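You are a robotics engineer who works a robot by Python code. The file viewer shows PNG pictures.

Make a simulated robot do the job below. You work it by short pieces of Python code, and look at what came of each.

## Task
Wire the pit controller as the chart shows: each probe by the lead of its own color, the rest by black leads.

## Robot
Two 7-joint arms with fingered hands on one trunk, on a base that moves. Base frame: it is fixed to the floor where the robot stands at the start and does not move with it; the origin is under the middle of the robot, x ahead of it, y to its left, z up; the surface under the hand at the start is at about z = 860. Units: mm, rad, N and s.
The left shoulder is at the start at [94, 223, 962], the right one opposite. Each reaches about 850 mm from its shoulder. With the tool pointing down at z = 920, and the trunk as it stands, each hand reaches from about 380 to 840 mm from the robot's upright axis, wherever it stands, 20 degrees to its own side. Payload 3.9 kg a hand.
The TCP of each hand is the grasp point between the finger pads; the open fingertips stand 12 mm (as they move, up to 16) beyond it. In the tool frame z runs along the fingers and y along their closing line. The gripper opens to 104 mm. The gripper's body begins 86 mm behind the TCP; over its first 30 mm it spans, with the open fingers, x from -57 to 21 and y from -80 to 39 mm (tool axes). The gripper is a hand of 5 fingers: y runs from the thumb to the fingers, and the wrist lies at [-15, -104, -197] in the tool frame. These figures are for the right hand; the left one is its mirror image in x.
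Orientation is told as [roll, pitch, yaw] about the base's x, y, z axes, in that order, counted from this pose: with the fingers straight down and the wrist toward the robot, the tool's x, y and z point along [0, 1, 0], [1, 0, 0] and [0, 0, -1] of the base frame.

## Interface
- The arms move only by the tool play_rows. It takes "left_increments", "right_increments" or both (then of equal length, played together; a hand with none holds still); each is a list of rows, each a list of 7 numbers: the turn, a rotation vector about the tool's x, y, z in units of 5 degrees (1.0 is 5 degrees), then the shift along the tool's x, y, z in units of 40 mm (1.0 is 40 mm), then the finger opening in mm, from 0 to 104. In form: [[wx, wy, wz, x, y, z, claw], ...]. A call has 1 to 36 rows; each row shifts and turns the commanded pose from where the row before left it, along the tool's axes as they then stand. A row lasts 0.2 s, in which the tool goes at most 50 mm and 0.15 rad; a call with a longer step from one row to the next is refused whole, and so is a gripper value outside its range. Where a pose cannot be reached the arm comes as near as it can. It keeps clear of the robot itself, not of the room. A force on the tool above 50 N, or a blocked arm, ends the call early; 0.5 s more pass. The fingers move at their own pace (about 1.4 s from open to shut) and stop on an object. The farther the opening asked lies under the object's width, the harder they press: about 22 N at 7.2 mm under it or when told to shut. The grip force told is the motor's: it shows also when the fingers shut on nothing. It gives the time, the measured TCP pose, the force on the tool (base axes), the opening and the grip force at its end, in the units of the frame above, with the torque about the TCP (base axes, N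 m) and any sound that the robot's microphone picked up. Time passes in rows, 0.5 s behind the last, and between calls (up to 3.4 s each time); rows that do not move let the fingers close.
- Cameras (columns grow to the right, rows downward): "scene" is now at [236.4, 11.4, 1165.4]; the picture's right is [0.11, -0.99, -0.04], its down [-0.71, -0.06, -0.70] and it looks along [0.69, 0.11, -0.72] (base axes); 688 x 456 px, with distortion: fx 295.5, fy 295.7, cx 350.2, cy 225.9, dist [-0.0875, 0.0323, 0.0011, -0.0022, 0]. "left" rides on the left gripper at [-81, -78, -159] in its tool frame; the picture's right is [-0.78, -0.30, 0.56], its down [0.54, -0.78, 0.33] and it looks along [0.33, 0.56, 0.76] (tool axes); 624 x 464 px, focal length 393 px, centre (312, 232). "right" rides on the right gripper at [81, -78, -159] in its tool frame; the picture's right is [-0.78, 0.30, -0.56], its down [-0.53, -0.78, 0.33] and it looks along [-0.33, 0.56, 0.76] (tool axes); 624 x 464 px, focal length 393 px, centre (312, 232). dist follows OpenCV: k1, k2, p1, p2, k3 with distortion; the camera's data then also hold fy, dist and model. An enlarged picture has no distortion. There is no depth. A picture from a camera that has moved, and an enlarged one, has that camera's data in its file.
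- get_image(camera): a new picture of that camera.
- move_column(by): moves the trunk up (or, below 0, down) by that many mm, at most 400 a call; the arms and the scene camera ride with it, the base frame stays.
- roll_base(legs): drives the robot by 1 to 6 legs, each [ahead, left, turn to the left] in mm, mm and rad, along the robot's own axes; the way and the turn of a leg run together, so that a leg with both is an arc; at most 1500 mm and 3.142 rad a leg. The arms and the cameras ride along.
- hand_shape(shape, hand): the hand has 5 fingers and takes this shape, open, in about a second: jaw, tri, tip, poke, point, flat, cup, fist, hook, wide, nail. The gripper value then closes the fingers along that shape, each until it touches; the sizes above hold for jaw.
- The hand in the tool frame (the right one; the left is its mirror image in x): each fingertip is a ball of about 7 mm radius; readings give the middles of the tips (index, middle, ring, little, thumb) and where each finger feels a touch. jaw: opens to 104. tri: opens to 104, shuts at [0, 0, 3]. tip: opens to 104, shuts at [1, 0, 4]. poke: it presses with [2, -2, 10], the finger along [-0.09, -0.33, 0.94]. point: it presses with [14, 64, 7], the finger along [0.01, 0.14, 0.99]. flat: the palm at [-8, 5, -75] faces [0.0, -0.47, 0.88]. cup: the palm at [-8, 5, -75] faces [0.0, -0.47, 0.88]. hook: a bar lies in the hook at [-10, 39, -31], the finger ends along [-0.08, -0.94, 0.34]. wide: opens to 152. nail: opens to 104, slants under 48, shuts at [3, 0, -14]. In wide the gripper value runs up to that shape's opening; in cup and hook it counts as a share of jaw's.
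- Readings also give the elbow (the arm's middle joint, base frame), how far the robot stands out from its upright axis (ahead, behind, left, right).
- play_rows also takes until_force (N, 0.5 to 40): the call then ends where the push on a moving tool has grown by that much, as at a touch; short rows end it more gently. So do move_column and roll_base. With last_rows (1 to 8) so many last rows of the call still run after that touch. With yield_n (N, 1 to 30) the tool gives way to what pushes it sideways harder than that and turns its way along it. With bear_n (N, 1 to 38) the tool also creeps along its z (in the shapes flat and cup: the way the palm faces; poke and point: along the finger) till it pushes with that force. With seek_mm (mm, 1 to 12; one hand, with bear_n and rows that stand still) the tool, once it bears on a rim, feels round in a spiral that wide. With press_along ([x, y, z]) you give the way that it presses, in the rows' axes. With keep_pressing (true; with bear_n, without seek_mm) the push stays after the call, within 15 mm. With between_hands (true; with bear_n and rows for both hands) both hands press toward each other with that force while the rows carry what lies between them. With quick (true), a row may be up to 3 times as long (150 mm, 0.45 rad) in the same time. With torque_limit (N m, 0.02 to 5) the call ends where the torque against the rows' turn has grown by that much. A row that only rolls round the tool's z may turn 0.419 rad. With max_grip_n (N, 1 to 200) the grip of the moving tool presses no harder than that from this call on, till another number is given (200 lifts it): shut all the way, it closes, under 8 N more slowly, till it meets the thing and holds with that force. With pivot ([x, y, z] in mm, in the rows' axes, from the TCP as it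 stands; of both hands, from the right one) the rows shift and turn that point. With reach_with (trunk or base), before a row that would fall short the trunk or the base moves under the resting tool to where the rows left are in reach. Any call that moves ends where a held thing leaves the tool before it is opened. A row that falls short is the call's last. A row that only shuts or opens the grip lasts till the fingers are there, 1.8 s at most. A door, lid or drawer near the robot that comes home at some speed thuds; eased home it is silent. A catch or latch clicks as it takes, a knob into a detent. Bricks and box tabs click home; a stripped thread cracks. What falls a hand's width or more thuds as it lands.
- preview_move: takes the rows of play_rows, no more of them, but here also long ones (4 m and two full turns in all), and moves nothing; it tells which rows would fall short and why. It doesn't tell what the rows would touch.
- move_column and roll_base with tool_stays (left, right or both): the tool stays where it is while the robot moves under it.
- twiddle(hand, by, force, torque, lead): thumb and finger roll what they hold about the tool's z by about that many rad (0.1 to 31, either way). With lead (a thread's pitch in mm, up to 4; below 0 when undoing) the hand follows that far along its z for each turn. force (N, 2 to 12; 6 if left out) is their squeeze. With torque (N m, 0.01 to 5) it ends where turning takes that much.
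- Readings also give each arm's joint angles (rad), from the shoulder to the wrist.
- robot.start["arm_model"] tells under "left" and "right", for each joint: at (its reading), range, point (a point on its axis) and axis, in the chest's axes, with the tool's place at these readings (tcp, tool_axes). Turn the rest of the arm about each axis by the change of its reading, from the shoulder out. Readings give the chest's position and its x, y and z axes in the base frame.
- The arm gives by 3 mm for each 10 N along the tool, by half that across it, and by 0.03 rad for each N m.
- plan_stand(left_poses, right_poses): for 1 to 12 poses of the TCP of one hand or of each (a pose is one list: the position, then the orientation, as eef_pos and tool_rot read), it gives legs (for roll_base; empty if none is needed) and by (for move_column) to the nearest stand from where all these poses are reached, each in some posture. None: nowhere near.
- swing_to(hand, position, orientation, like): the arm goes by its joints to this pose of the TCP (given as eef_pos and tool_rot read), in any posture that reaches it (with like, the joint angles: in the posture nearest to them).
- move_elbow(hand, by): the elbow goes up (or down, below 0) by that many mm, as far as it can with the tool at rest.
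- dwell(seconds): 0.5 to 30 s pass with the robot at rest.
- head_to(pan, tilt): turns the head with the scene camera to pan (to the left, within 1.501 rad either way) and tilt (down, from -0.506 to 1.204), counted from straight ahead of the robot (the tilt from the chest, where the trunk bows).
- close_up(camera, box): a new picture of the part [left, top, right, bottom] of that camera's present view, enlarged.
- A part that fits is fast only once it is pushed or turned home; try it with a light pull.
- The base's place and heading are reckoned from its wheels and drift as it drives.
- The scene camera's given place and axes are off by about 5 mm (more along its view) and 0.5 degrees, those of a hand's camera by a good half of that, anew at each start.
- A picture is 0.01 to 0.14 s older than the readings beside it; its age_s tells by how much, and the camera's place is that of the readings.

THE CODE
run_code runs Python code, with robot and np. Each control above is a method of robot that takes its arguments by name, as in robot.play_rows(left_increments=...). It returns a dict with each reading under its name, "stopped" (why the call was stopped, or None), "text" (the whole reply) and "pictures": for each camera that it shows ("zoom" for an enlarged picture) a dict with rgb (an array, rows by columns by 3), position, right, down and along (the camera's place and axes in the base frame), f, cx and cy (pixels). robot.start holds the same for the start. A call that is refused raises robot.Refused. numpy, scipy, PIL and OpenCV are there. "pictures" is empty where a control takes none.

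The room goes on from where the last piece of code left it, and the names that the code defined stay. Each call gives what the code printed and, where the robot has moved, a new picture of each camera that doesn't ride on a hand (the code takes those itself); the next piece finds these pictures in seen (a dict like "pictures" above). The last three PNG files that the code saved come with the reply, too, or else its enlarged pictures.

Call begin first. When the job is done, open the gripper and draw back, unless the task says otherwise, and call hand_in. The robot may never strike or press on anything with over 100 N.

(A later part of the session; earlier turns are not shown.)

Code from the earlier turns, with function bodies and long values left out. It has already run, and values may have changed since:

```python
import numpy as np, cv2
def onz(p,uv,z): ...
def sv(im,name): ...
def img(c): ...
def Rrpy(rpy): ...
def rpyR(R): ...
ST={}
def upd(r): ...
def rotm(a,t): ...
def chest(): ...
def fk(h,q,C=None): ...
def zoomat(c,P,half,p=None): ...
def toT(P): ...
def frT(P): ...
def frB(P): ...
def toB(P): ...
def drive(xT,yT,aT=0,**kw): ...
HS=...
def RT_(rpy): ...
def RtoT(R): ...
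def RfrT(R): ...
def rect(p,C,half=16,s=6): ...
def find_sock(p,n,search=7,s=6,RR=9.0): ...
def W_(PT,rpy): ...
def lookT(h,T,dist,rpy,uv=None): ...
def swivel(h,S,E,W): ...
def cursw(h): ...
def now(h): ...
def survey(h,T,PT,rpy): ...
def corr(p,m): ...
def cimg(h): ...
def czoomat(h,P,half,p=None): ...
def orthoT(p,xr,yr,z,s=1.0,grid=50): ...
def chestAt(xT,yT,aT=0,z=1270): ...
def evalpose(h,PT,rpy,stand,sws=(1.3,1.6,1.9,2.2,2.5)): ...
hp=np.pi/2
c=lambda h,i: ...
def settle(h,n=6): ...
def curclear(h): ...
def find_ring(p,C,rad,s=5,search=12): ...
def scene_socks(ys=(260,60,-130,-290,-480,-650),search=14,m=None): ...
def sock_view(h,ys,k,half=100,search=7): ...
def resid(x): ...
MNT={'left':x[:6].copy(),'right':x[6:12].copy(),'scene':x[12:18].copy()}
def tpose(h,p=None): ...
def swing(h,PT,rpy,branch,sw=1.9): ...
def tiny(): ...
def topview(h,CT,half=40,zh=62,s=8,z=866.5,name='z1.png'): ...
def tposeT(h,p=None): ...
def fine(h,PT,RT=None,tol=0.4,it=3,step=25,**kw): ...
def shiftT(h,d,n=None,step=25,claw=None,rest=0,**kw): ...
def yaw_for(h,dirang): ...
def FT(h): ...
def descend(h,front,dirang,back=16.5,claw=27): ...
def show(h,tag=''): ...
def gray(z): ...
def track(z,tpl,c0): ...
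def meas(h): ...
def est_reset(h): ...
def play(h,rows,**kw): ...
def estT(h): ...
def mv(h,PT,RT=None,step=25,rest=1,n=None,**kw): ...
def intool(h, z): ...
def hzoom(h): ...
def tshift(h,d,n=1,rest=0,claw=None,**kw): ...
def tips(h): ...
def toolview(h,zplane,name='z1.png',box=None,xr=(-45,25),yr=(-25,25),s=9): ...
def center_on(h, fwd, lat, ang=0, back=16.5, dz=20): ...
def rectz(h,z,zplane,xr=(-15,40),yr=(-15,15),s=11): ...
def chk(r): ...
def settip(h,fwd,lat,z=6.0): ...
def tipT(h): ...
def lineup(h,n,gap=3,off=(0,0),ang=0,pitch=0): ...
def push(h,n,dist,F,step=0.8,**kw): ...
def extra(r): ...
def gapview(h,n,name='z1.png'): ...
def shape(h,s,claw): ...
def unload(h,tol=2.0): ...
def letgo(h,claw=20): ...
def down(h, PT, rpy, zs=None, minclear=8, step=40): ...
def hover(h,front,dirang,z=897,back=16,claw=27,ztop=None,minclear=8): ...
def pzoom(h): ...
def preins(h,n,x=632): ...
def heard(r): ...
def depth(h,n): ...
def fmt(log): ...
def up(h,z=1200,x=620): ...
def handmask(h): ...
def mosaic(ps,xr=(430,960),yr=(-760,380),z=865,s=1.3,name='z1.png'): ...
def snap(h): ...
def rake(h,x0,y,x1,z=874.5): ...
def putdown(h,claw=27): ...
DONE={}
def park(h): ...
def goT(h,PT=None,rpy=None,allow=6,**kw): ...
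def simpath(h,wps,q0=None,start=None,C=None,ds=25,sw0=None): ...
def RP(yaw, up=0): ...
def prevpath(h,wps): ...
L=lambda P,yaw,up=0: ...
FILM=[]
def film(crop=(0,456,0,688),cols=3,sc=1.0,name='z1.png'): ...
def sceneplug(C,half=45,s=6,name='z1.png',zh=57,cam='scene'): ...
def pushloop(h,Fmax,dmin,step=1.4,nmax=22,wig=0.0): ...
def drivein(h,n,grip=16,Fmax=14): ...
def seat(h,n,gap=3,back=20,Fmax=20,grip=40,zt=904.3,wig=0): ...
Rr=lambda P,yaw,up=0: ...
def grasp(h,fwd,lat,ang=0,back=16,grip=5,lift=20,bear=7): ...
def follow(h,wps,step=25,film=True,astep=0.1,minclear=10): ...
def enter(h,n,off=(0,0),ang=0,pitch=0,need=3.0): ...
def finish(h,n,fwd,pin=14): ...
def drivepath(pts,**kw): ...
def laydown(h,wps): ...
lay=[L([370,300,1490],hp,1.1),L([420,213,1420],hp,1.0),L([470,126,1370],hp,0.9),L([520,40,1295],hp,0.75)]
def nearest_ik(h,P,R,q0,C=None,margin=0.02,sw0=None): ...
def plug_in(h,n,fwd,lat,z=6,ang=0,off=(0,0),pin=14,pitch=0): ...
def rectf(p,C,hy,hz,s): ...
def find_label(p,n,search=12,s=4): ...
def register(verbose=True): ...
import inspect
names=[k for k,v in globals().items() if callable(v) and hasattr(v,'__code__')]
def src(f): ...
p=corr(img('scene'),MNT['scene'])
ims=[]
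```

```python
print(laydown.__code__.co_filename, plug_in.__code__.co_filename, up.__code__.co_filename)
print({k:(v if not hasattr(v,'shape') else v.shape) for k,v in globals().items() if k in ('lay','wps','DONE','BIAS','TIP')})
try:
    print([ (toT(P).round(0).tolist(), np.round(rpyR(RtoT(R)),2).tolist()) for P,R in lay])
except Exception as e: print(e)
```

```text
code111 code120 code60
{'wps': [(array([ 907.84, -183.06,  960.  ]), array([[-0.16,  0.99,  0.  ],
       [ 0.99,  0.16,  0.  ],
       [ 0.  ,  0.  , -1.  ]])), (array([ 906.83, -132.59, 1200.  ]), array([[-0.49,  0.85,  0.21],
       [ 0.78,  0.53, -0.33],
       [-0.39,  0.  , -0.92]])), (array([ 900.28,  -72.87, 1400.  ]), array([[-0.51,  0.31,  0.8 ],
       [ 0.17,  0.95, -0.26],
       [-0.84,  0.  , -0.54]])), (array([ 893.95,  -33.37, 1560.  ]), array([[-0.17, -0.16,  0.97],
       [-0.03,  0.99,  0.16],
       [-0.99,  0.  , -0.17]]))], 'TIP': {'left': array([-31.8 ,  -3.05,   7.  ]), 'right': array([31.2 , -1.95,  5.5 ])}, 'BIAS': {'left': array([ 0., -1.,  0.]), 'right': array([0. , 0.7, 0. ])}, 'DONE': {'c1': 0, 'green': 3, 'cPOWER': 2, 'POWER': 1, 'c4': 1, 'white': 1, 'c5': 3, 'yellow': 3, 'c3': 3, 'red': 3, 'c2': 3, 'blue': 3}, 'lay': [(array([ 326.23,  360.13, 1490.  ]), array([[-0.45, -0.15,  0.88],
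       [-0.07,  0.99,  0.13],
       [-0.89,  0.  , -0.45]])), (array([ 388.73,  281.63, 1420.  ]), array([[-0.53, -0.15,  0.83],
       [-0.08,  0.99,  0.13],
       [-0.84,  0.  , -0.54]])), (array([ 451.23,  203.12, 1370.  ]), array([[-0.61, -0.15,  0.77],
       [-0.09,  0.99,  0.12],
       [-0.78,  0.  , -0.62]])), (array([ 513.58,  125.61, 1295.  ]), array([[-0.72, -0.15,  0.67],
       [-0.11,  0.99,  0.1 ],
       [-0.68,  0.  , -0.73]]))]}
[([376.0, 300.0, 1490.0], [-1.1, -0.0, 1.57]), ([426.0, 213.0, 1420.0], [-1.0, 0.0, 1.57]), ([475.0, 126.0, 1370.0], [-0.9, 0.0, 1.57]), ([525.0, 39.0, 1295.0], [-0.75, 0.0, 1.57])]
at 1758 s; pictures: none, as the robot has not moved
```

```python
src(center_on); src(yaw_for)
print(simpath('left',[L([700,-260,1200],0.7),L([795,-221.5,1150],0),L([795,-221.5,960],0)]))
shape('left','tri',21); tips('left')
```

```text
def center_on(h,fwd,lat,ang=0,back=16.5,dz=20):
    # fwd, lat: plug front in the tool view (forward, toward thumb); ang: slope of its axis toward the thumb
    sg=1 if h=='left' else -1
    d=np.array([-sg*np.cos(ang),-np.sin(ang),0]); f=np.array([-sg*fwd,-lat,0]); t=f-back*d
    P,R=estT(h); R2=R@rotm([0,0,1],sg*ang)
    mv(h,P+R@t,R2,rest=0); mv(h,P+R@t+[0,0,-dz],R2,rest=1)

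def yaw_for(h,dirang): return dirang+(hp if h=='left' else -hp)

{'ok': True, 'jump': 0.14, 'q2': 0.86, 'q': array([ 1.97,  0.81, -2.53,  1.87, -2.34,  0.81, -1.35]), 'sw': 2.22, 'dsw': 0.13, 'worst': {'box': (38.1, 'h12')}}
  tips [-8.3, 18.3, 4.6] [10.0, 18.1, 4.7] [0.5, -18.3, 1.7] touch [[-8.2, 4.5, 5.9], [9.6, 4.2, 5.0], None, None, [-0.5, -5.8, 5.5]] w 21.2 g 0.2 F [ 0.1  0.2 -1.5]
at 1759 s; pictures: scene
```

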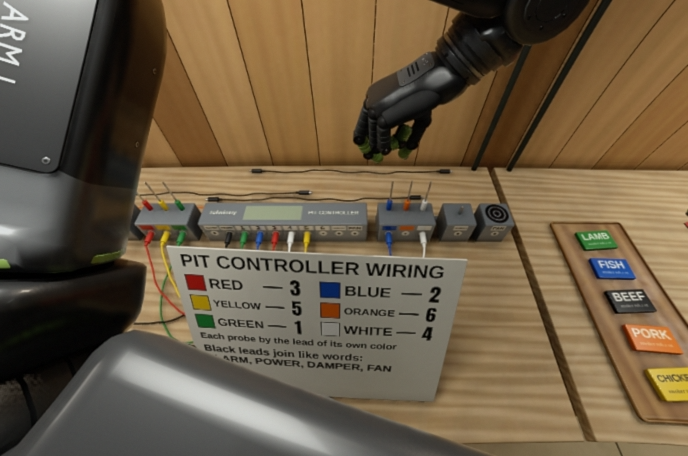

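```python
follow('left',[L([700,-260,1200],0.7),L([797,-221.5,1150],0)],step=40,film=False,astep=0.14)
down('left',[797,-221.5,950],[0,0,0]); 
r=mv('left',[795,-221.5,900],Rrpy([0,0,0]),step=5,until_force=3,rest=2); now('left'); print(r['stopped']); tips('left')
_=toolview('left',estT('left')[0][2]-865.7,yr=(-45,45))
sv(img('left')['rgb'],'z2.png')
```

```text
at [ 797. -219. 1151.] t 1763.3 tz [5.9, 5.0, 5.5]
left T [ 795.8 -221.5  900. ] rpy [-0.005, 0.0, -0.003] F [ 0.2 -0.4  0.1] w 21.2 g 0.1 sw 1.97 q [ 1.56  0.92 -2.13  1.78 -2.5   0.92 -1.47] {'box': (11.8, 'h13'), 'table': (40.0, 'h0')}
None
  tips [-8.3, 18.3, 4.6] [10.0, 18.1, 4.7] [0.5, -18.3, 1.7] touch [[-8.2, 4.5, 5.9], [9.6, 4.2, 5.0], None, None, [-0.5, -5.8, 5.5]] w 21.2 g 0.1 F [ 0.2 -0.4  0.1]
at 1770 s; pictures: scene, z1.png, z2.png
```

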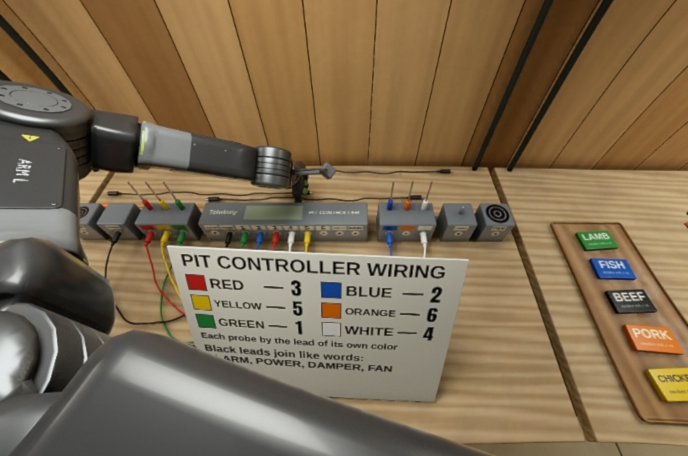

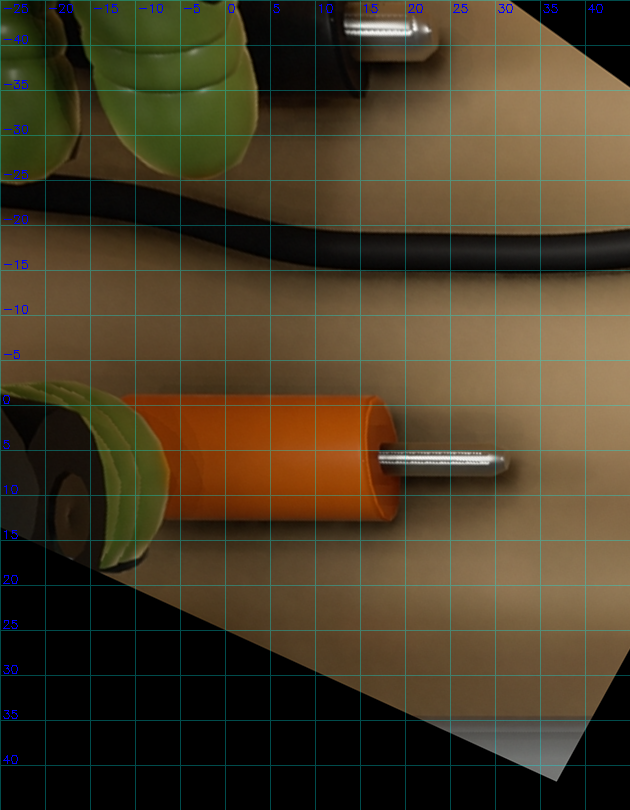

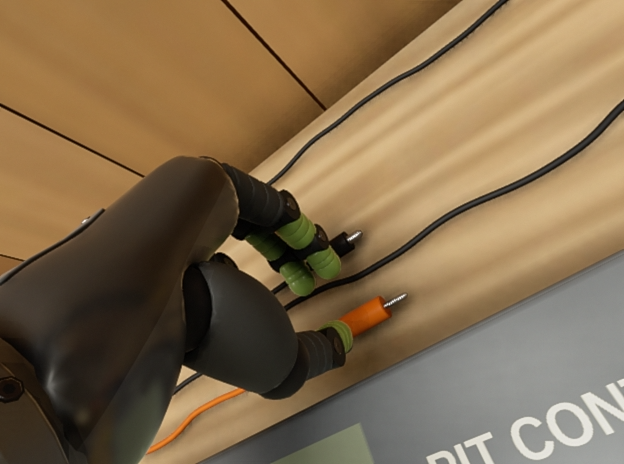

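```python
h='left'
tshift(h,[0,0,0],n=2,claw=18)
center_on(h,17.3,4.0,0,back=16.5,dz=5)
P,R=estT(h); r=mv(h,[P[0],P[1],878],R,step=4,until_force=3,rest=2); now(h); print(r['stopped']); tips(h)
_=toolview(h,estT(h)[0][2]-865.7,yr=(-30,30))
```

```text
left T [ 792.5 -223.8  887.3] rpy [0.003, 0.003, -0.003] F [ 1.5  0.2 -0.3] w 17.0 g 0.1 sw 1.97 q [ 1.53  0.91 -2.13  1.78 -2.52  0.92 -1.45] {'box': (3.9, 'h14'), 'table': (27.2, 'h1')}
stopped in row 4 (left hand): the force on the tool changed by as much as was asked; the commanded pose now lies on the row's line, as far along as the tool got
  tips [-9.0, 15.9, 4.1] [8.2, 16.1, 3.6] [0.5, -16.0, 3.0] touch [None, None, None, None, [-1.6, -45.2, -47.8]] w 17.0 g 0.1 F [ 1.5  0.2 -0.3]
at 1773 s; pictures: scene, z1.png
```

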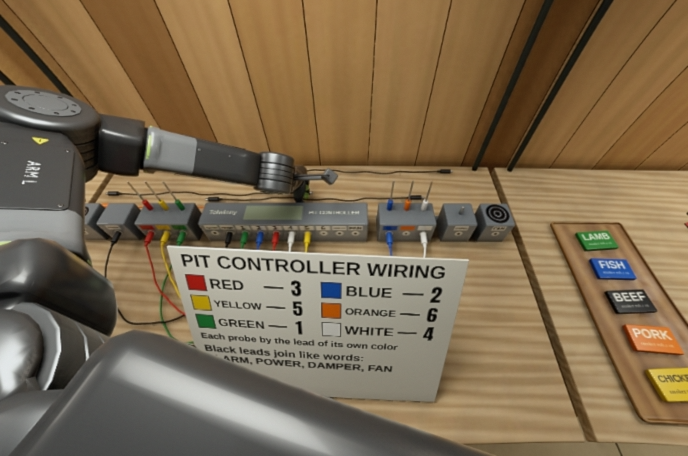

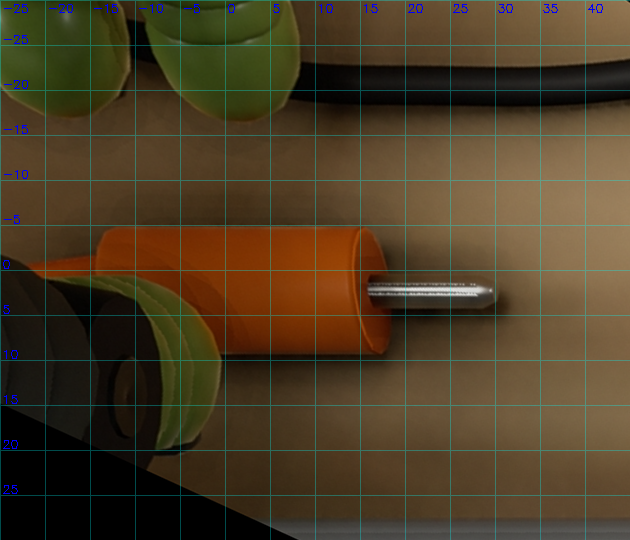

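```python
P,R=estT(h); R0=Rrpy([0,0,0]); Rl=rotm([0,1,0],0.13)@R0
mv(h,[P[0]+1,P[1],891],R0,rest=0); mv(h,[P[0],P[1],890],Rl,n=2,rest=1)
r=mv(h,[P[0]+0.5,P[1],875],Rl,step=3,until_force=3,rest=1); now(h); print(r['stopped']); tips(h)
if not r['stopped']:
    r=mv(h,[P[0]+10,P[1],875],Rl,step=2,until_force=3,rest=1); print(r['stopped']); tips(h)
    mv(h,[P[0]+8,P[1],877],Rl,rest=0); r=mv(h,[P[0]+8,P[1],878],R0,n=3,until_force=3,rest=2); now(h); print(r['stopped']); tips(h)
_=toolview(h,estT(h)[0][2]-865.7,yr=(-30,30))
```

```text
left T [ 792.4 -223.   874.9] rpy [-0.003, 0.125, -0.001] F [ 0.  -0.5  0.6] w 17.4 g 0.1 sw 2.00 q [ 1.53  0.87 -2.14  1.67 -2.31  0.85 -1.6 ] {'chart': (79.7, 'upper'), 'box': (10.0, 'h14'), 'table': (11.1, 'h0')}
None
  tips [-9.0, 15.9, 4.1] [7.5, 16.2, 3.8] [0.2, -17.0, 2.8] touch [None, None, None, None, [-1.6, -45.2, -47.8]] w 17.4 g 0.1 F [ 0.  -0.5  0.6]
None
  tips [-9.0, 15.9, 4.1] [8.8, 15.6, 4.1] [0.5, -18.6, 3.8] touch [None, [8.1, 36.2, -1.4], None, None, None] w 17.4 g 0.1 F [-0.8 -0.5 -0.1]
left T [ 800.6 -222.9  877.3] rpy [0.001, -0.001, -0.0] F [-0.2  0.4  0.2] w 17.4 g 0.0 sw 1.98 q [ 1.49  0.89 -2.12  1.72 -2.54  0.9  -1.45] {'chart': (76.5, 'upper'), 'box': (11.5, 'h14'), 'table': (17.3, 'h1')}
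None
  tips [-9.0, 15.9, 4.1] [8.8, 15.6, 4.1] [0.5, -18.6, 3.8] touch [None, [8.1, 36.2, -1.4], None, None, None] w 17.4 g 0.0 F [-0.2  0.4  0.2]
at 1779 s; pictures: scene, z1.png
```

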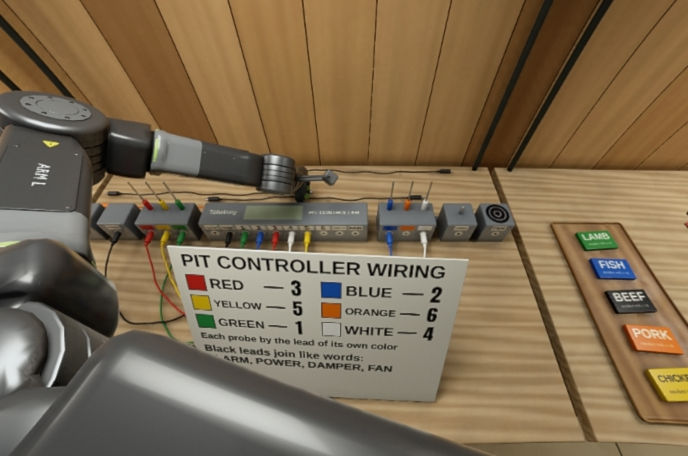

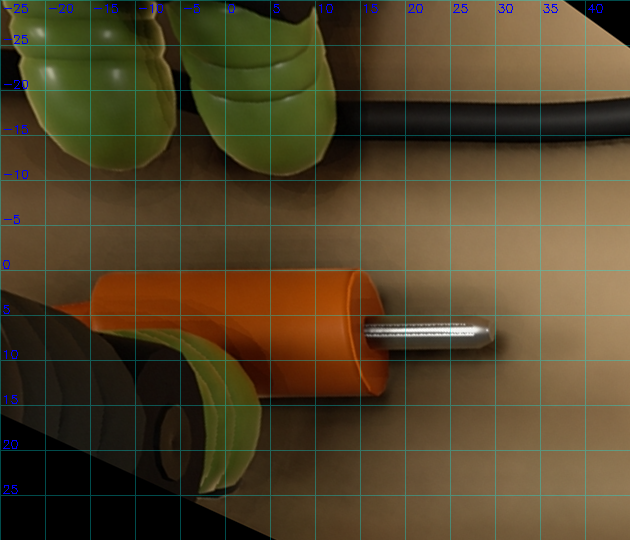

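```python
lift=[L([797,-222,960],0),L([799,-215,1200],0.4,0.4),L([802,-200,1400],1.1,1.0),L([805,-190,1520],1.45,1.3),L([875,-180,1560],hp,1.4)]
s=simpath('left',lift); print(s)
def simat(h,stand,q,wps,sw):
    C=chestAt(*stand); P,R=fk(h,np.array(q),C)[:2]; print('  start',toT(P).round(0)); return simpath(h,wps,q0=q,start=(P,R),C=C,sw0=sw)
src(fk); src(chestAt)
upd(robot.head_to(pan=-1.3,tilt=0.6)); sv(img('scene')['rgb'],'z1.png'); upd(robot.head_to(pan=0.305,tilt=0.95))
```

```text
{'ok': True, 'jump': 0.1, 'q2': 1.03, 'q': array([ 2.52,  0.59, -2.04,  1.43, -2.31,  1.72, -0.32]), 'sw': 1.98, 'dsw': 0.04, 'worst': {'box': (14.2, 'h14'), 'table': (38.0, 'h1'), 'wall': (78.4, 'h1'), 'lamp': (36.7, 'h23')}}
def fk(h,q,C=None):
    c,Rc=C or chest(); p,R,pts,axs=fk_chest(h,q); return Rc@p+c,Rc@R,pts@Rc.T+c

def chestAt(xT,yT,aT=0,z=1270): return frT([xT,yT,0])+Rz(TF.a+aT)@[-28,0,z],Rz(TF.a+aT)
at 1783 s; pictures: scene, z1.png
```

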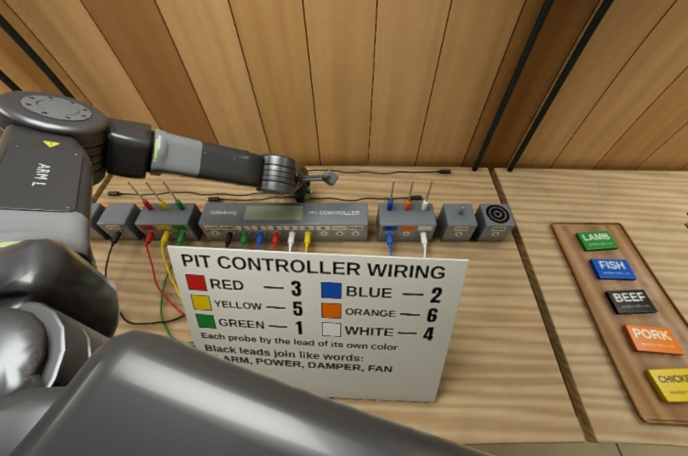

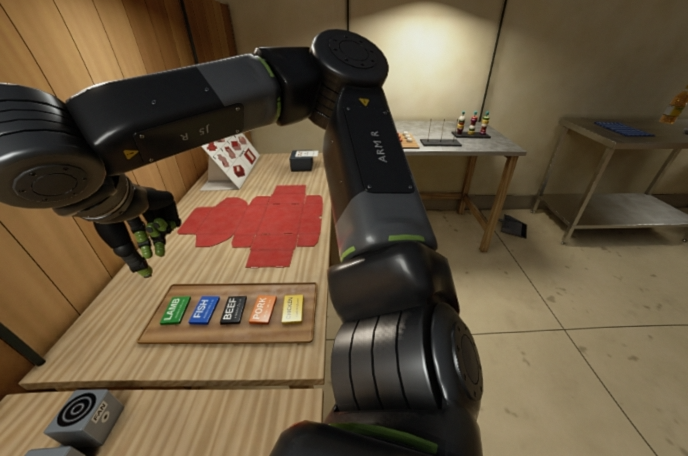

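```python
lay=[L([400,-725,1490],hp,1.1),L([452,-640,1420],hp,1.0),L([505,-555,1370],hp,0.9),L([560,-470,1295],hp,0.7),L([615,-385,1170],hp,0.25)]
q=s['q']
for hd in (-0.7,-0.85,-1.0):
    s2=simat('left',(-60,-364,hd),q,[L([420,-700,1540],hp,1.2)]+lay,s['sw']); print(hd,s2)
    for hd2,x in ((-0.305,-60),(-0.305,222)):
        evalpose('left',[615,-385,1170],rpyR(RP(hp,0.25)('left')),(x,-364,hd2),sws=(1.9,))
```

```text
start [ 605. -449. 1561.]
-0.7 {'ok': False, 'why': 'unreach at [ 463. -642. 1545.]', 'worst': {}}
left [615, -385, 1170] [-0.25  0.    1.57] (-60, -364, -0.305) unreachable
left [615, -385, 1170] [-0.25  0.    1.57] (222, -364, -0.305) reach 429
  start [ 585. -547. 1561.]
-0.85 {'ok': False, 'why': 'unreach at [ 453. -669. 1544.]', 'worst': {}}
left [615, -385, 1170] [-0.25  0.    1.57] (-60, -364, -0.305) unreachable
left [615, -385, 1170] [-0.25  0.    1.57] (222, -364, -0.305) reach 429
  start [ 550. -641. 1561.]
-1.0 {'ok': False, 'why': 'unreach at [ 436. -693. 1543.]', 'worst': {}}
left [615, -385, 1170] [-0.25  0.    1.57] (-60, -364, -0.305) unreachable
left [615, -385, 1170] [-0.25  0.    1.57] (222, -364, -0.305) reach 429
at 1783 s; pictures: none, as the robot has not moved
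```

```python
def chain(h,q,sw,steps):
    # steps: (stand, ride, wps)
    last=None
    for stand,ride,wps in steps:
        C=chestAt(*stand)
        if ride or last is None: st=fk(h,np.array(q),C)[:2]
        else:
            st=last; o=nearest_ik(h,st[0],st[1],np.array(q),C,sw0=sw)
            if o is None: print(stand,'tool_stays unreachable'); return
            q=o['q']; print('   stays q',np.round(q,2))
        s=simpath(h,wps or [st],q0=q,start=st,C=C,sw0=sw); print(stand,'from',toT(st[0]).round(0),s)
        if 'q' not in s: return
        q=s['q']; sw=s['sw']; last=(wps or [st])[-1]
        # distance of hand parts from the head
        hd=C[0]+C[1]@np.array([200,0,230.]); hs=HS.copy(); hs[:,0]*=(1 if h=='left' else -1)
        print('   head dist',[int(np.min(np.linalg.norm(P+hs[:,:3]@R.T-hd,axis=1)-hs[:,3])) for P,R in [st]+list(wps)])
print(chest()[0], toB(chest()[0]), toB(img('scene')['position']))
lay1=[L([400,-725,1490],0.35,1.15),L([452,-640,1420],0.5,1.05),L([505,-555,1370],0.65,0.95)]
lay2=[L([560,-470,1295],0.8,0.7),L([615,-385,1170],0.95,0.3)]
chain('left',s['q'],s['sw'],[((-60,-364,-1.2),True,lay1),((-60,-364,-0.7),False,lay2),((-60,-364,-0.305),False,[]),((222,-364,-0.305),False,[L([632,-284,950],hp)])])
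```

```text
[ 252.3 -310.3 1273.3] [ -24.57    4.94 1273.3 ] [  68.11   28.43 1472.5 ]
(-60, -364, -1.2) from [ 483. -757. 1561.] {'ok': True, 'jump': 0.1, 'q2': 1.22, 'q': array([ 2.93,  1.22, -2.32,  2.19, -2.07,  1.97, -0.47]), 'sw': 1.59, 'dsw': 0.39, 'worst': {}}
   head dist [279, 208, 231, 279]
   stays q [ 2.02  0.7  -1.49  1.83 -2.26  1.83 -0.57]
(-60, -364, -0.7) from [ 505. -555. 1370.] {'ok': True, 'jump': 0.05, 'q2': 0.94, 'q': array([ 1.81,  0.94, -1.65,  1.58, -2.12,  1.88, -0.89]), 'sw': 1.58, 'dsw': 0.03, 'worst': {}}
   head dist [208, 282, 408]
   stays q [ 1.7   0.32 -1.53  1.1  -2.2   1.74 -1.1 ]
(-60, -364, -0.305) from [ 615. -385. 1170.] {'ok': True, 'jump': 0.0, 'q2': 0.32, 'q': array([ 1.7 ,  0.32, -1.53,  1.1 , -2.2 ,  1.74, -1.1 ]), 'sw': 1.56, 'dsw': 0.02, 'worst': {}}
   head dist [376]
   stays q [ 2.03  0.36 -1.72  2.11 -1.59  1.96 -0.15]
(222, -364, -0.305) from [ 615. -385. 1170.] {'ok': True, 'jump': 0.05, 'q2': 0.54, 'q': array([ 1.43,  0.54, -1.79,  1.84, -1.72,  1.96,  0.07]), 'sw': 1.67, 'dsw': 0.35, 'worst': {'chart': (49.4, 'upper'), 'box': (39.0, 'h1')}}
   head dist [141, 380]
at 1783 s; pictures: none, as the robot has not moved
```

```python
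h='left'; FILM.clear(); PZ=[]
def pz(h): PZ.append(rectz(h,pzoom(h),6,xr=(-20,38),yr=(-12,14),s=6))
grasp(h,15.5,3.9,0,back=16.5,lift=20); t0=ST['time_s']; pz(h)
w=ST[h+'_gripper_width']
assert 9<w<15, w
follow(h,lift,step=35,film=True); pz(h)
drivepath([(-60,-364,-1.2)]); pz(h)
follow(h,lay1[:1],step=12,film=False); upd(robot.head_to(pan=0.5,tilt=0.95)); upd(robot.dwell(seconds=1.0)); FILM.append(img('scene')['rgb'])
follow(h,[(lay1[0][0]-[0,0,42],lay1[0][1])],step=8); follow(h,lay1[1:],step=25); pz(h)
drivepath([(-60,-364,-0.305)],tool_stays=h)
follow(h,lay2,step=25); pz(h)
drivepath([(222,-364,-0.305)],tool_stays=h); register()
film(cols=4,sc=0.55,name='z2.png')
preins(h,'c6'); pz(h); print('held for',ST['time_s']-t0)
sv(np.vstack([np.hstack(PZ[:3]),np.hstack(PZ[3:6])]),'z3.png')
```

```text
touch z 872.2 [-0.9  0.1  6. ]
  tips [-9.6, 9.5, 4.0] [8.0, 9.3, 3.7] [0.4, -13.5, 3.7] touch [[-9.2, 4.1, 5.4], [8.6, 4.8, 3.8], None, None, [0.3, -8.3, 4.3]] w 3.9 g 4.8 F [ 0.2 -0.1  0.3]
Traceback (most recent call last):
  File "code139", line 6, in <module>
    assert 9<w<15, w
           ^^^^^^
AssertionError: 3.9
at 1789 s; pictures: scene, 3528_zoom.png, 3531_zoom.png
```

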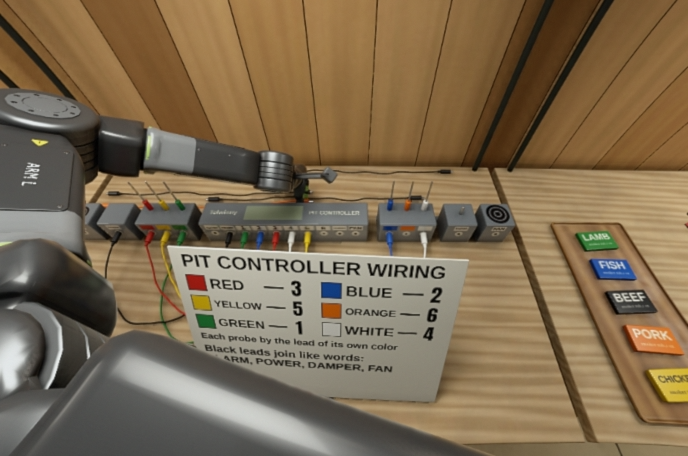

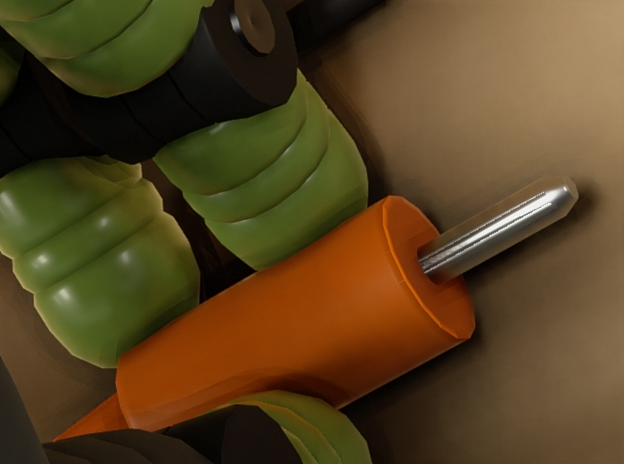

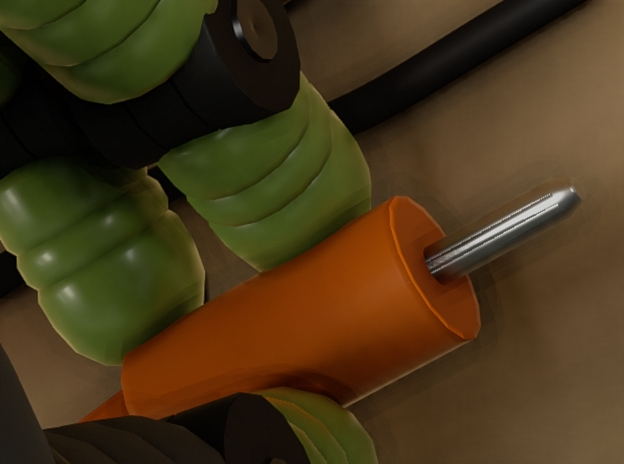

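```python
follow(h,lift,step=38,film=True,astep=0.12); pz(h)
drivepath([(-60,-364,-1.2)]); pz(h)
follow(h,lay1[:1],step=14,film=False); upd(robot.head_to(pan=0.5,tilt=0.95)); FILM.append(img('scene')['rgb'])
follow(h,[(lay1[0][0]-[0,0,42],lay1[0][1])],step=8); follow(h,lay1[1:],step=25); pz(h)
drivepath([(-60,-364,-0.305)],tool_stays=h)
follow(h,lay2,step=25); pz(h)
drivepath([(222,-364,-0.305)],tool_stays=h); register()
film(cols=4,sc=0.55,name='z2.png')
preins(h,'c6'); pz(h); print('held for',ST['time_s']-t0)
sv(np.vstack([np.hstack(PZ[:3]),np.hstack(PZ[3:6])]),'z3.png')
```

```text
at [ 874. -179. 1560.] t 1798.0 tz [5.1, 4.8, 5.1]
base T [ -54. -362.    0.] -1.181 t 1803.2 []
  at [ 403. -725. 1489.] t 1806.8 tz [4.2, 4.4, 4.8]
  at [ 400. -725. 1448.] t 1810.4 tz [5.0, 4.2, 4.9]
  at [ 507. -556. 1371.] t 1815.4 tz [3.0, 3.8, 5.1]
base T [ -53. -360.    0.] -0.307 t 1822.9 []
  at [ 617. -385. 1171.] t 1827.1 tz [4.0, 5.0, 4.8]
base T [ 224. -369.    0.] -0.318 t 1833.3 []
reg n=25 shift [ 1.69 -2.77 -3.98] rms 0.06 base [ 223. -367.    0.]
left T [ 632.  -285.6  905.7] rpy [0.001, 0.004, 1.571] F [ 0.3  0.4 -0.1] w 3.6 g 5.3 sw 2.06 q [ 1.64  0.41 -2.22  1.78 -1.58  1.58  0.1 ] {'chart': (65.6, 'h11'), 'box': (32.0, 'h3'), 'needle': (56.8, 'h23'), 'table': (45.6, 'h1')}
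  tips [-9.4, 7.9, 2.9] [9.7, 9.8, 3.8] [1.3, -13.4, 2.9] touch [[-9.8, 2.0, 6.6], [9.7, 2.4, 4.8], None, None, [0.6, -8.2, 6.0]] w 3.6 g 5.3 F [ 0.3  0.4 -0.1]
held for 51.09999999999991
at 1840 s; pictures: scene, z2.png, z1.png, z3.png
```

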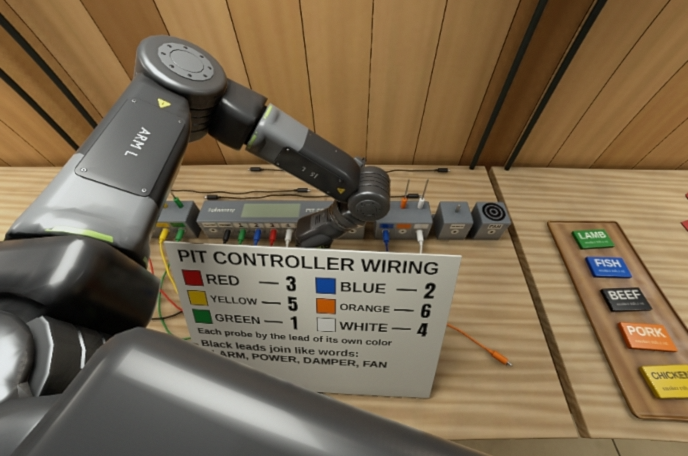

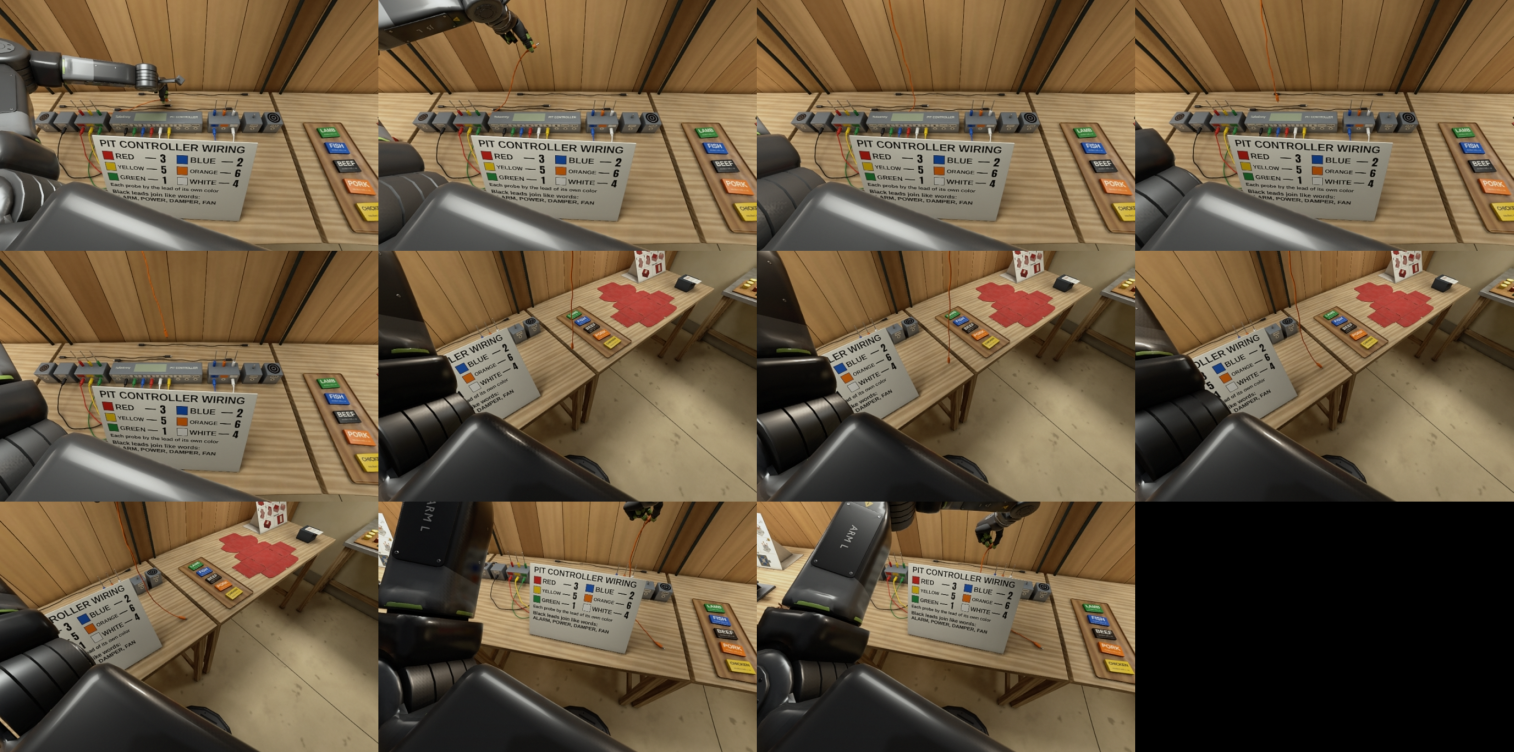

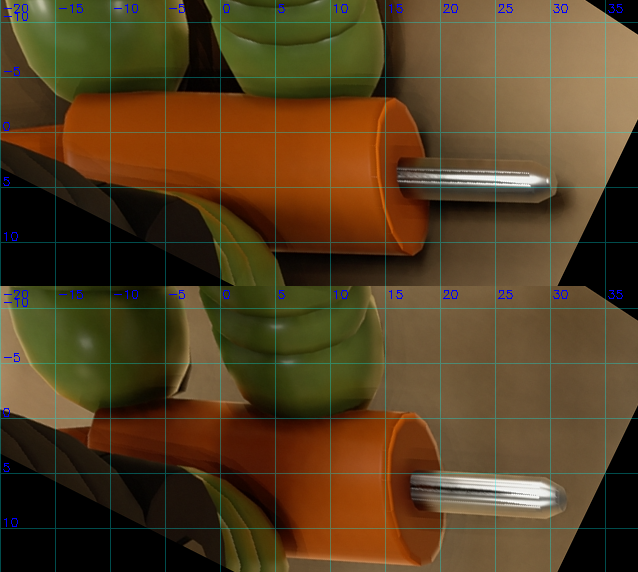

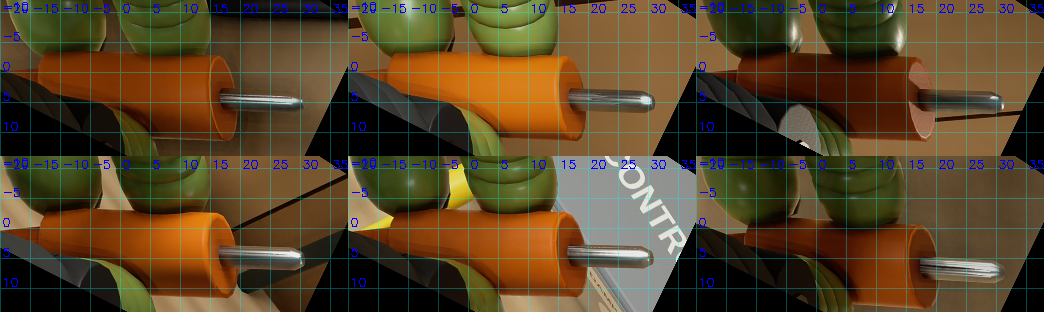

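```python
r=plug_in('left','c6',30.5,6.3,z=8,ang=0.06); print(r)
```

```text
enter c6 (0, 0) 0.1:1 -0.3:0 2.6:-2 3.1:-2 3.2:-3 4.0:-4 6.4:-2 [-2.4 -0.   0. ]
  push 23.5:-4,-0,-1 23.0:-5,-0,2 22.6:-7,-1,1 21.8:-8,1,1 18.9:-8,-0,4 17.0:-6,-0,4 snap 0
  tips [-0.4, 9.7, 2.9] [8.9, -2.7, -54.2] [-0.6, -10.4, 1.7] touch [[-0.8, 5.8, 2.8], None, None, None, [-0.3, -6.5, 3.3]] w 9.5 g 21.9 F [-0.1  0.1 -0.1]
  >> ['heard: snap']
  push 22.4:-2,0,-0 22.3:-3,1,1 21.6:-6,0,0 21.4:-8,0,0 20.7:-10,1,1 19.9:-12,-1,1 19.6:-12,0,0 15.9:-10,0,0 15.8:-11,-0,0 15.9:-13,-1,-0 snap 3
3
at 1889 s; pictures: scene, z1.png
```

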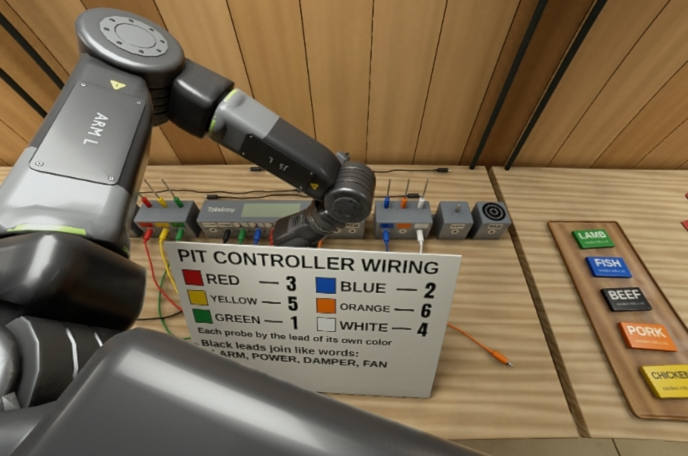

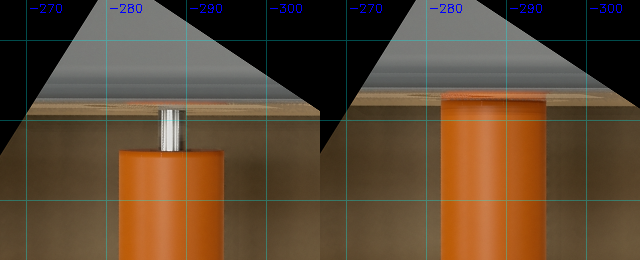

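```python
up('left'); shape('left','tri',27)
p=corr(img('scene'),MNT['scene']); c=toT(onz(p,(503,359),865.7)); print(c)
sceneplug([round(c[0]/10)*10,round(c[1]/10)*10],half=50)
print({n:v for n,v in DONE.items()})
```

```text
[ 402.02 -659.33  865.7 ]
{'c1': 0, 'green': 3, 'cPOWER': 2, 'POWER': 1, 'c4': 1, 'white': 1, 'c5': 3, 'yellow': 3, 'c3': 3, 'red': 3, 'c2': 3, 'blue': 3, 'c6': 3}
at 1895 s; pictures: scene, z1.png
```

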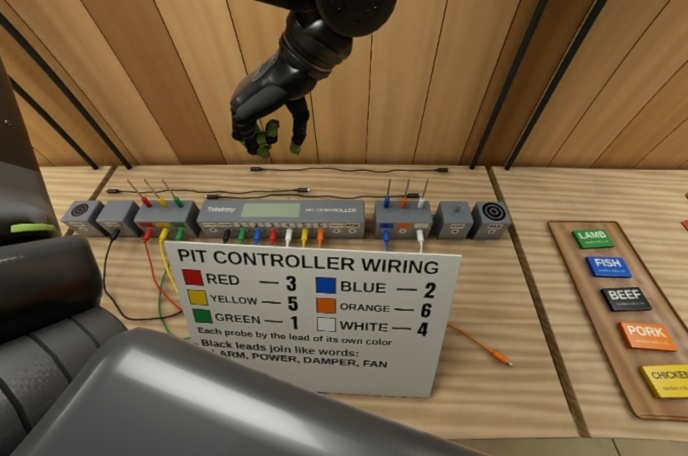

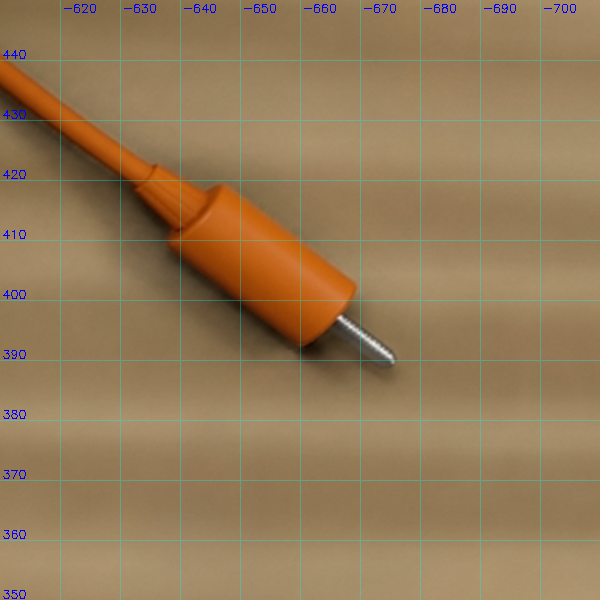

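```python
print({k:v for k,v in ST.items() if 'out' in k or 'stand' in k})
print([k for k in ST])
da=-2.229; c=np.array([398,-664.5])-16.5*np.array([np.cos(da),np.sin(da)])
for st in [(222,-364,-0.305),(150,-364,-0.4),(80,-364,-0.6),(60,-420,-0.6)]:
    evalpose('left',[c[0].round(),c[1].round(),877],[0,0,da+hp],st,sws=(1.6,2.0))
    evalpose('left',[660,-479,900],[0,0,hp],st,sws=(1.6,2.0))
```

```text
{'stands out': [422.0, 303.0, 455.0, 550.0], "left joints allow a turn about the tool's z of": [2.618, -3.491], "right joints allow a turn about the tool's z of": [4.538, -1.571], 'left hand out of reach, approached as far as the arm can': 'row 1 (row 1: joint 1, 2 at its end (1 is at the shoulder); short by 20.0 mm and 0.0 rad)', 'right hand out of reach, approached as far as the arm can': 'row 1'}
['stopped', 'text', 'time_s', 'left_eef_pos', 'left_tool_rot', 'left_ft_force', 'left_ft_torque', 'left_gripper_width', 'left_grasp_force', 'left_shape', 'left_fingertips', 'left_joint angles', 'left_elbow', 'right_eef_pos', 'right_tool_rot', 'right_ft_force', 'right_ft_torque', 'right_gripper_width', 'right_grasp_force', 'right_shape', 'right_fingertips', 'right_joint angles', 'right_elbow', 'trunk travel left (down, up)', 'robot x, y, heading', 'stands out', 'chest position', 'chest axes', 'head pan, tilt', "left joints allow a turn about the tool's z of", 'left_mean force', 'right_mean force', "right joints allow a turn about the tool's z of", 'left hand out of reach, approached as far as the arm can', 'right hand out of reach, approached as far as the arm can', 'left_touch', 'stopped in row 9 (left hand)', 'stopped in row 10 (left hand)', 'stopped in row 1 (left hand)', 'stopped in row 12 (left hand)', 'heard', 'right_touch', 'stopped in row 8 (left hand)', 'stopped in row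 7 (left hand)', 'stopped in row 3 (right hand)', 'stopped in row 4 (left hand)']
left [np.float64(408.0), np.float64(-651.0), 877] [ 0.    0.   -0.66] (222, -364, -0.305) reach 466
   sw 1.6 [[1.61, 0.61, -1.42, 1.88], [1.61, -2.53, 1.42, -1.26]] {'chart': (-31.4, 'fore')}
left [660, -479, 900] [0.   0.   1.57] (222, -364, -0.305) reach 578
   sw 1.6 [[0.95, -1.81, 1.93, -0.17]] {'chart': (12.5, 'upper'), 'box': (4.0, 'h3'), 'needle': (33.5, 'h23')}
   sw 2.0 [[0.95, -1.42, 1.73, -0.16]] {'box': (4.0, 'h3'), 'needle': (33.5, 'h23')}
left [np.float64(408.0), np.float64(-651.0), 877] [ 0.    0.   -0.66] (150, -364, -0.4) reach 465
   sw 1.6 [[1.61, 0.58, -1.35, 1.77], [1.61, -2.56, 1.35, -1.37]] {'chart': (-25.5, 'fore')}
   sw 2.0 [[1.61, 0.79, -1.14, 2.03], [1.61, -2.35, 1.14, -1.11]] {'chart': (27.3, 'fore')}
left [660, -479, 900] [0.   0.   1.57] (150, -364, -0.4) reach 605
   sw 1.6 [[0.7, 1.25, -1.89, 2.76], [0.7, -1.89, 1.89, -0.38]] {'chart': (-0.7, 'upper'), 'box': (4.0, 'h3'), 'needle': (33.5, 'h23')}
   sw 2.0 [[0.7, 1.67, -1.74, 2.77], [0.7, -1.47, 1.74, -0.37]] {'chart': (31.5, 'upper'), 'box': (4.0, 'h3'), 'needle': (33.5, 'h23')}
left [np.float64(408.0), np.float64(-651.0), 877] [ 0.    0.   -0.66] (80, -364, -0.6) reach 453
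   sw 1.6 [[1.67, 0.57, -1.31, 1.74], [1.67, -2.57, 1.31, -1.4]] {'chart': (-17.8, 'fore')}
   sw 2.0 [[1.67, 0.72, -1.15, 1.97], [1.67, -2.42, 1.15, -1.17]] {'chart': (25.3, 'fore')}
left [660, -479, 900] [0.   0.   1.57] (80, -364, -0.6) reach 612
   sw 1.6 [[0.63, 1.24, -1.85, 2.66], [0.63, -1.91, 1.85, -0.48]] {'chart': (-6.0, 'fore'), 'box': (4.0, 'h3'), 'needle': (33.5, 'h23')}
   sw 2.0 [[0.63, 1.57, -1.75, 2.68], [0.63, -1.57, 1.75, -0.47]] {'chart': (13.7, 'fore'), 'box': (4.0, 'h3'), 'needle': (33.5, 'h23')}
left [np.float64(408.0), np.float64(-651.0), 877] [ 0.    0.   -0.66] (60, -420, -0.6) reach 412
   sw 1.6 [[1.85, 0.49, -1.33, 1.73], [1.85, -2.65, 1.33, -1.41]] {'chart': (-22.1, 'fore')}
   sw 2.0 [[1.85, 0.64, -1.14, 2.05], [1.85, -2.51, 1.14, -1.09]] {'chart': (29.9, 'fore')}
left [660, -479, 900] [0.   0.   1.57] (60, -420, -0.6) reach 592
   sw 1.6 [[0.84, 1.2, -1.86, 2.67], [0.84, -1.94, 1.86, -0.47]] {'chart': (-3.9, 'fore'), 'box': (4.0, 'h3'), 'needle': (33.5, 'h23')}
   sw 2.0 [[0.84, 1.53, -1.72, 2.7], [0.84, -1.62, 1.72, -0.44]] {'chart': (24.0, 'fore'), 'box': (4.0, 'h3'), 'needle': (33.5, 'h23')}
at 1895 s; pictures: none, as the robot has not moved
```

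```python
for st in [(222,-364,-0.305),(140,-300,-0.3),(60,-364,-0.3),(60,-364,-0.6)]:
    evalpose('right',[408,-651,877],[0,0,da-hp],st,sws=(1.6,2.0,2.3))
for st in [(222,-364,-0.305),(222,-300,0),(140,-300,0),(140,-340,0.2)]:
    evalpose('right',[660,-479,900],[0,0,-hp],st,sws=(1.6,2.0,2.3))
now('right')
```

```text
right [408, -651, 877] [ 0.   0.  -3.8] (222, -364, -0.305) reach 407
   sw 1.6 [[1.87, 1.79, -1.46, -1.92], [1.87, -1.36, 1.46, 1.23]] {}
   sw 2.0 [[1.87, 2.07, -1.12, -2.05], [1.87, -1.07, 1.12, 1.1]] {}
   sw 2.3 [[1.87, 2.29, -0.95, -2.19], [1.87, -0.85, 0.95, 0.95]] {}
right [408, -651, 877] [ 0.   0.  -3.8] (140, -300, -0.3) reach 497
   sw 1.6 [[1.46, 1.82, -1.64, -2.16], [1.46, -1.32, 1.64, 0.98]] {}
   sw 2.0 [[1.46, 2.15, -1.37, -2.28], [1.46, -1.0, 1.37, 0.86]] {}
   sw 2.3 [[1.46, 2.45, -1.19, -2.45], [1.46, -0.69, 1.19, 0.69]] {}
right [408, -651, 877] [ 0.   0.  -3.8] (60, -364, -0.3) reach 547
   sw 1.6 [[1.17, 1.95, -1.59, -2.17], [1.17, -1.2, 1.59, 0.97]] {}
   sw 2.0 [[1.17, 2.24, -1.42, -2.27], [1.17, -0.9, 1.42, 0.88]] {}
   sw 2.3 [[1.17, 2.56, -1.28, -2.42], [1.17, -0.58, 1.28, 0.73]] {}
right [408, -651, 877] [ 0.   0.  -3.8] (60, -364, -0.6) reach 610
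   sw 1.6 [[0.65, 1.88, -1.75, -2.42], [0.65, -1.26, 1.75, 0.72]] {}
   sw 2.0 [[0.65, 2.28, -1.62, -2.49], [0.65, -0.86, 1.62, 0.65]] {}
   sw 2.3 [[0.65, 2.53, -1.57, -2.55], [0.65, -0.61, 1.57, 0.59]] {}
right [660, -479, 900] [ 0.    0.   -1.57] (222, -364, -0.305) reach 550
   sw 1.6 [[1.15, 1.1, -1.84, 2.6], [1.15, -2.04, 1.84, -0.54]] {'chart': (15.1, 'fore'), 'box': (4.0, 'h3'), 'needle': (34.6, 'h23')}
   sw 2.0 [[1.15, 1.4, -1.66, 2.67], [1.15, -1.74, 1.66, -0.47]] {'chart': (34.9, 'fore'), 'box': (4.0, 'h3'), 'needle': (34.6, 'h23')}
   sw 2.3 [[1.15, 1.69, -1.46, 2.67], [1.15, -1.46, 1.46, -0.47]] {'box': (4.0, 'h3'), 'needle': (34.6, 'h23')}
right [660, -479, 900] [ 0.    0.   -1.57] (222, -300, 0) reach 472
   sw 1.6 [[1.58, 1.11, -1.88, 2.79], [1.58, -2.03, 1.88, -0.35]] {'box': (4.0, 'h3'), 'needle': (34.6, 'h23')}
   sw 2.0 [[1.58, 1.36, -1.64, 2.87], [1.58, -1.78, 1.64, -0.27]] {'box': (4.0, 'h3'), 'needle': (34.6, 'h23')}
   sw 2.3 [[1.58, 1.6, -1.39, 2.9], [1.58, -1.54, 1.39, -0.24]] {'box': (4.0, 'h3'), 'needle': (34.6, 'h23')}
right [660, -479, 900] [ 0.    0.   -1.57] (140, -300, 0) reach 545
   sw 1.6 [[1.19, 1.06, -1.8, 2.53], [1.19, -2.08, 1.8, -0.62]] {'chart': (0.1, 'fore'), 'box': (4.0, 'h3'), 'needle': (34.6, 'h23')}
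   sw 2.0 [[1.19, 1.36, -1.61, 2.6], [1.19, -1.78, 1.61, -0.54]] {'chart': (27.3, 'fore'), 'box': (4.0, 'h3'), 'needle': (34.6, 'h23')}
   sw 2.3 [[1.19, 1.64, -1.41, 2.61], [1.19, -1.5, 1.41, -0.53]] {'box': (4.0, 'h3'), 'needle': (34.6, 'h23')}
right [660, -479, 900] [ 0.    0.   -1.57] (140, -340, 0.2) reach 516
   sw 1.6 [[1.36, 1.12, -1.86, 2.7], [1.36, -2.02, 1.86, -0.44]] {'chart': (34.1, 'fore'), 'box': (4.0, 'h3'), 'needle': (34.6, 'h23')}
   sw 2.0 [[1.36, 1.4, -1.64, 2.77], [1.36, -1.75, 1.64, -0.37]] {'box': (4.0, 'h3'), 'needle': (34.6, 'h23')}
   sw 2.3 [[1.36, 1.66, -1.42, 2.78], [1.36, -1.48, 1.42, -0.36]] {'box': (4.0, 'h3'), 'needle': (34.6, 'h23')}
right T [ 489.9 -777.5 1230.9] rpy [-0.007, 0.002, -1.315] F [-0.3 -0.8  0.2] w 27.9 g 0.1 sw 1.92 q [ 2.54  0.92 -2.17  2.14 -1.58  1.78 -1.16] {}
at 1895 s; pictures: none, as the robot has not moved
```

```python
evalpose('right',[408,-651,877],[0,0,da-hp],(205,-330,-0.05),sws=(1.6,2.0,2.3))
park('left'); drive(205,-330,-0.05); register(); shape('right','tri',27)
wp=[Rr([520,-700,1200],-2.2),Rr([450,-660,1100],-3.1),Rr([408,-651,1000],da-hp)]
print(simpath('right',wp+[Rr([408,-651,877],da-hp)])); print(prevpath('right',wp))
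```

```text
right [408, -651, 877] [ 0.   0.  -3.8] (205, -330, -0.05) reach 385
   sw 1.6 [[1.96, 1.75, -1.47, -1.96], [1.96, -1.39, 1.47, 1.18]] {}
   sw 2.0 [[1.96, 1.95, -1.19, -2.05], [1.96, -1.19, 1.19, 1.09]] {}
Traceback (most recent call last):
  File "code145", line 3, in <module>
    park('left'); drive(205,-330,-0.05); register(); shape('right','tri',27)
    ~~~~^^^^^^^^
  File "code69", line 21, in park
    up(h); chk(goT(h,[610,yb+sg*300,1230],[0,0,sg*1.0],quiet=True))
               ~~~^^^^^^^^^^^^^^^^^^^^^^^^^^^^^^^^^^^^^^^^^^^^^^^^
  File "code70", line 4, in goT
    r=_goT(h,PT,rpy,**kw)
  File "code22", line 24, in goT
    if not s['ok'] or any(v[0]<minclear for v in s['worst'].values()): raise RuntimeError('path: %s'%s)
                                                                       ^^^^^^^^^^^^^^^^^^^^^^^^^^^^^^^^
RuntimeError: path: {'ok': False, 'jump': 3.87, 'q2': 1.01, 'q': array([ 1.23, -0.26,  0.52,  2.33, -1.58, -1.95, -0.5 ]), 'sw': -0.7, 'dsw': 2.86, 'worst': {'chart': (-1.2, 'upper')}}
at 1896 s; pictures: scene
```

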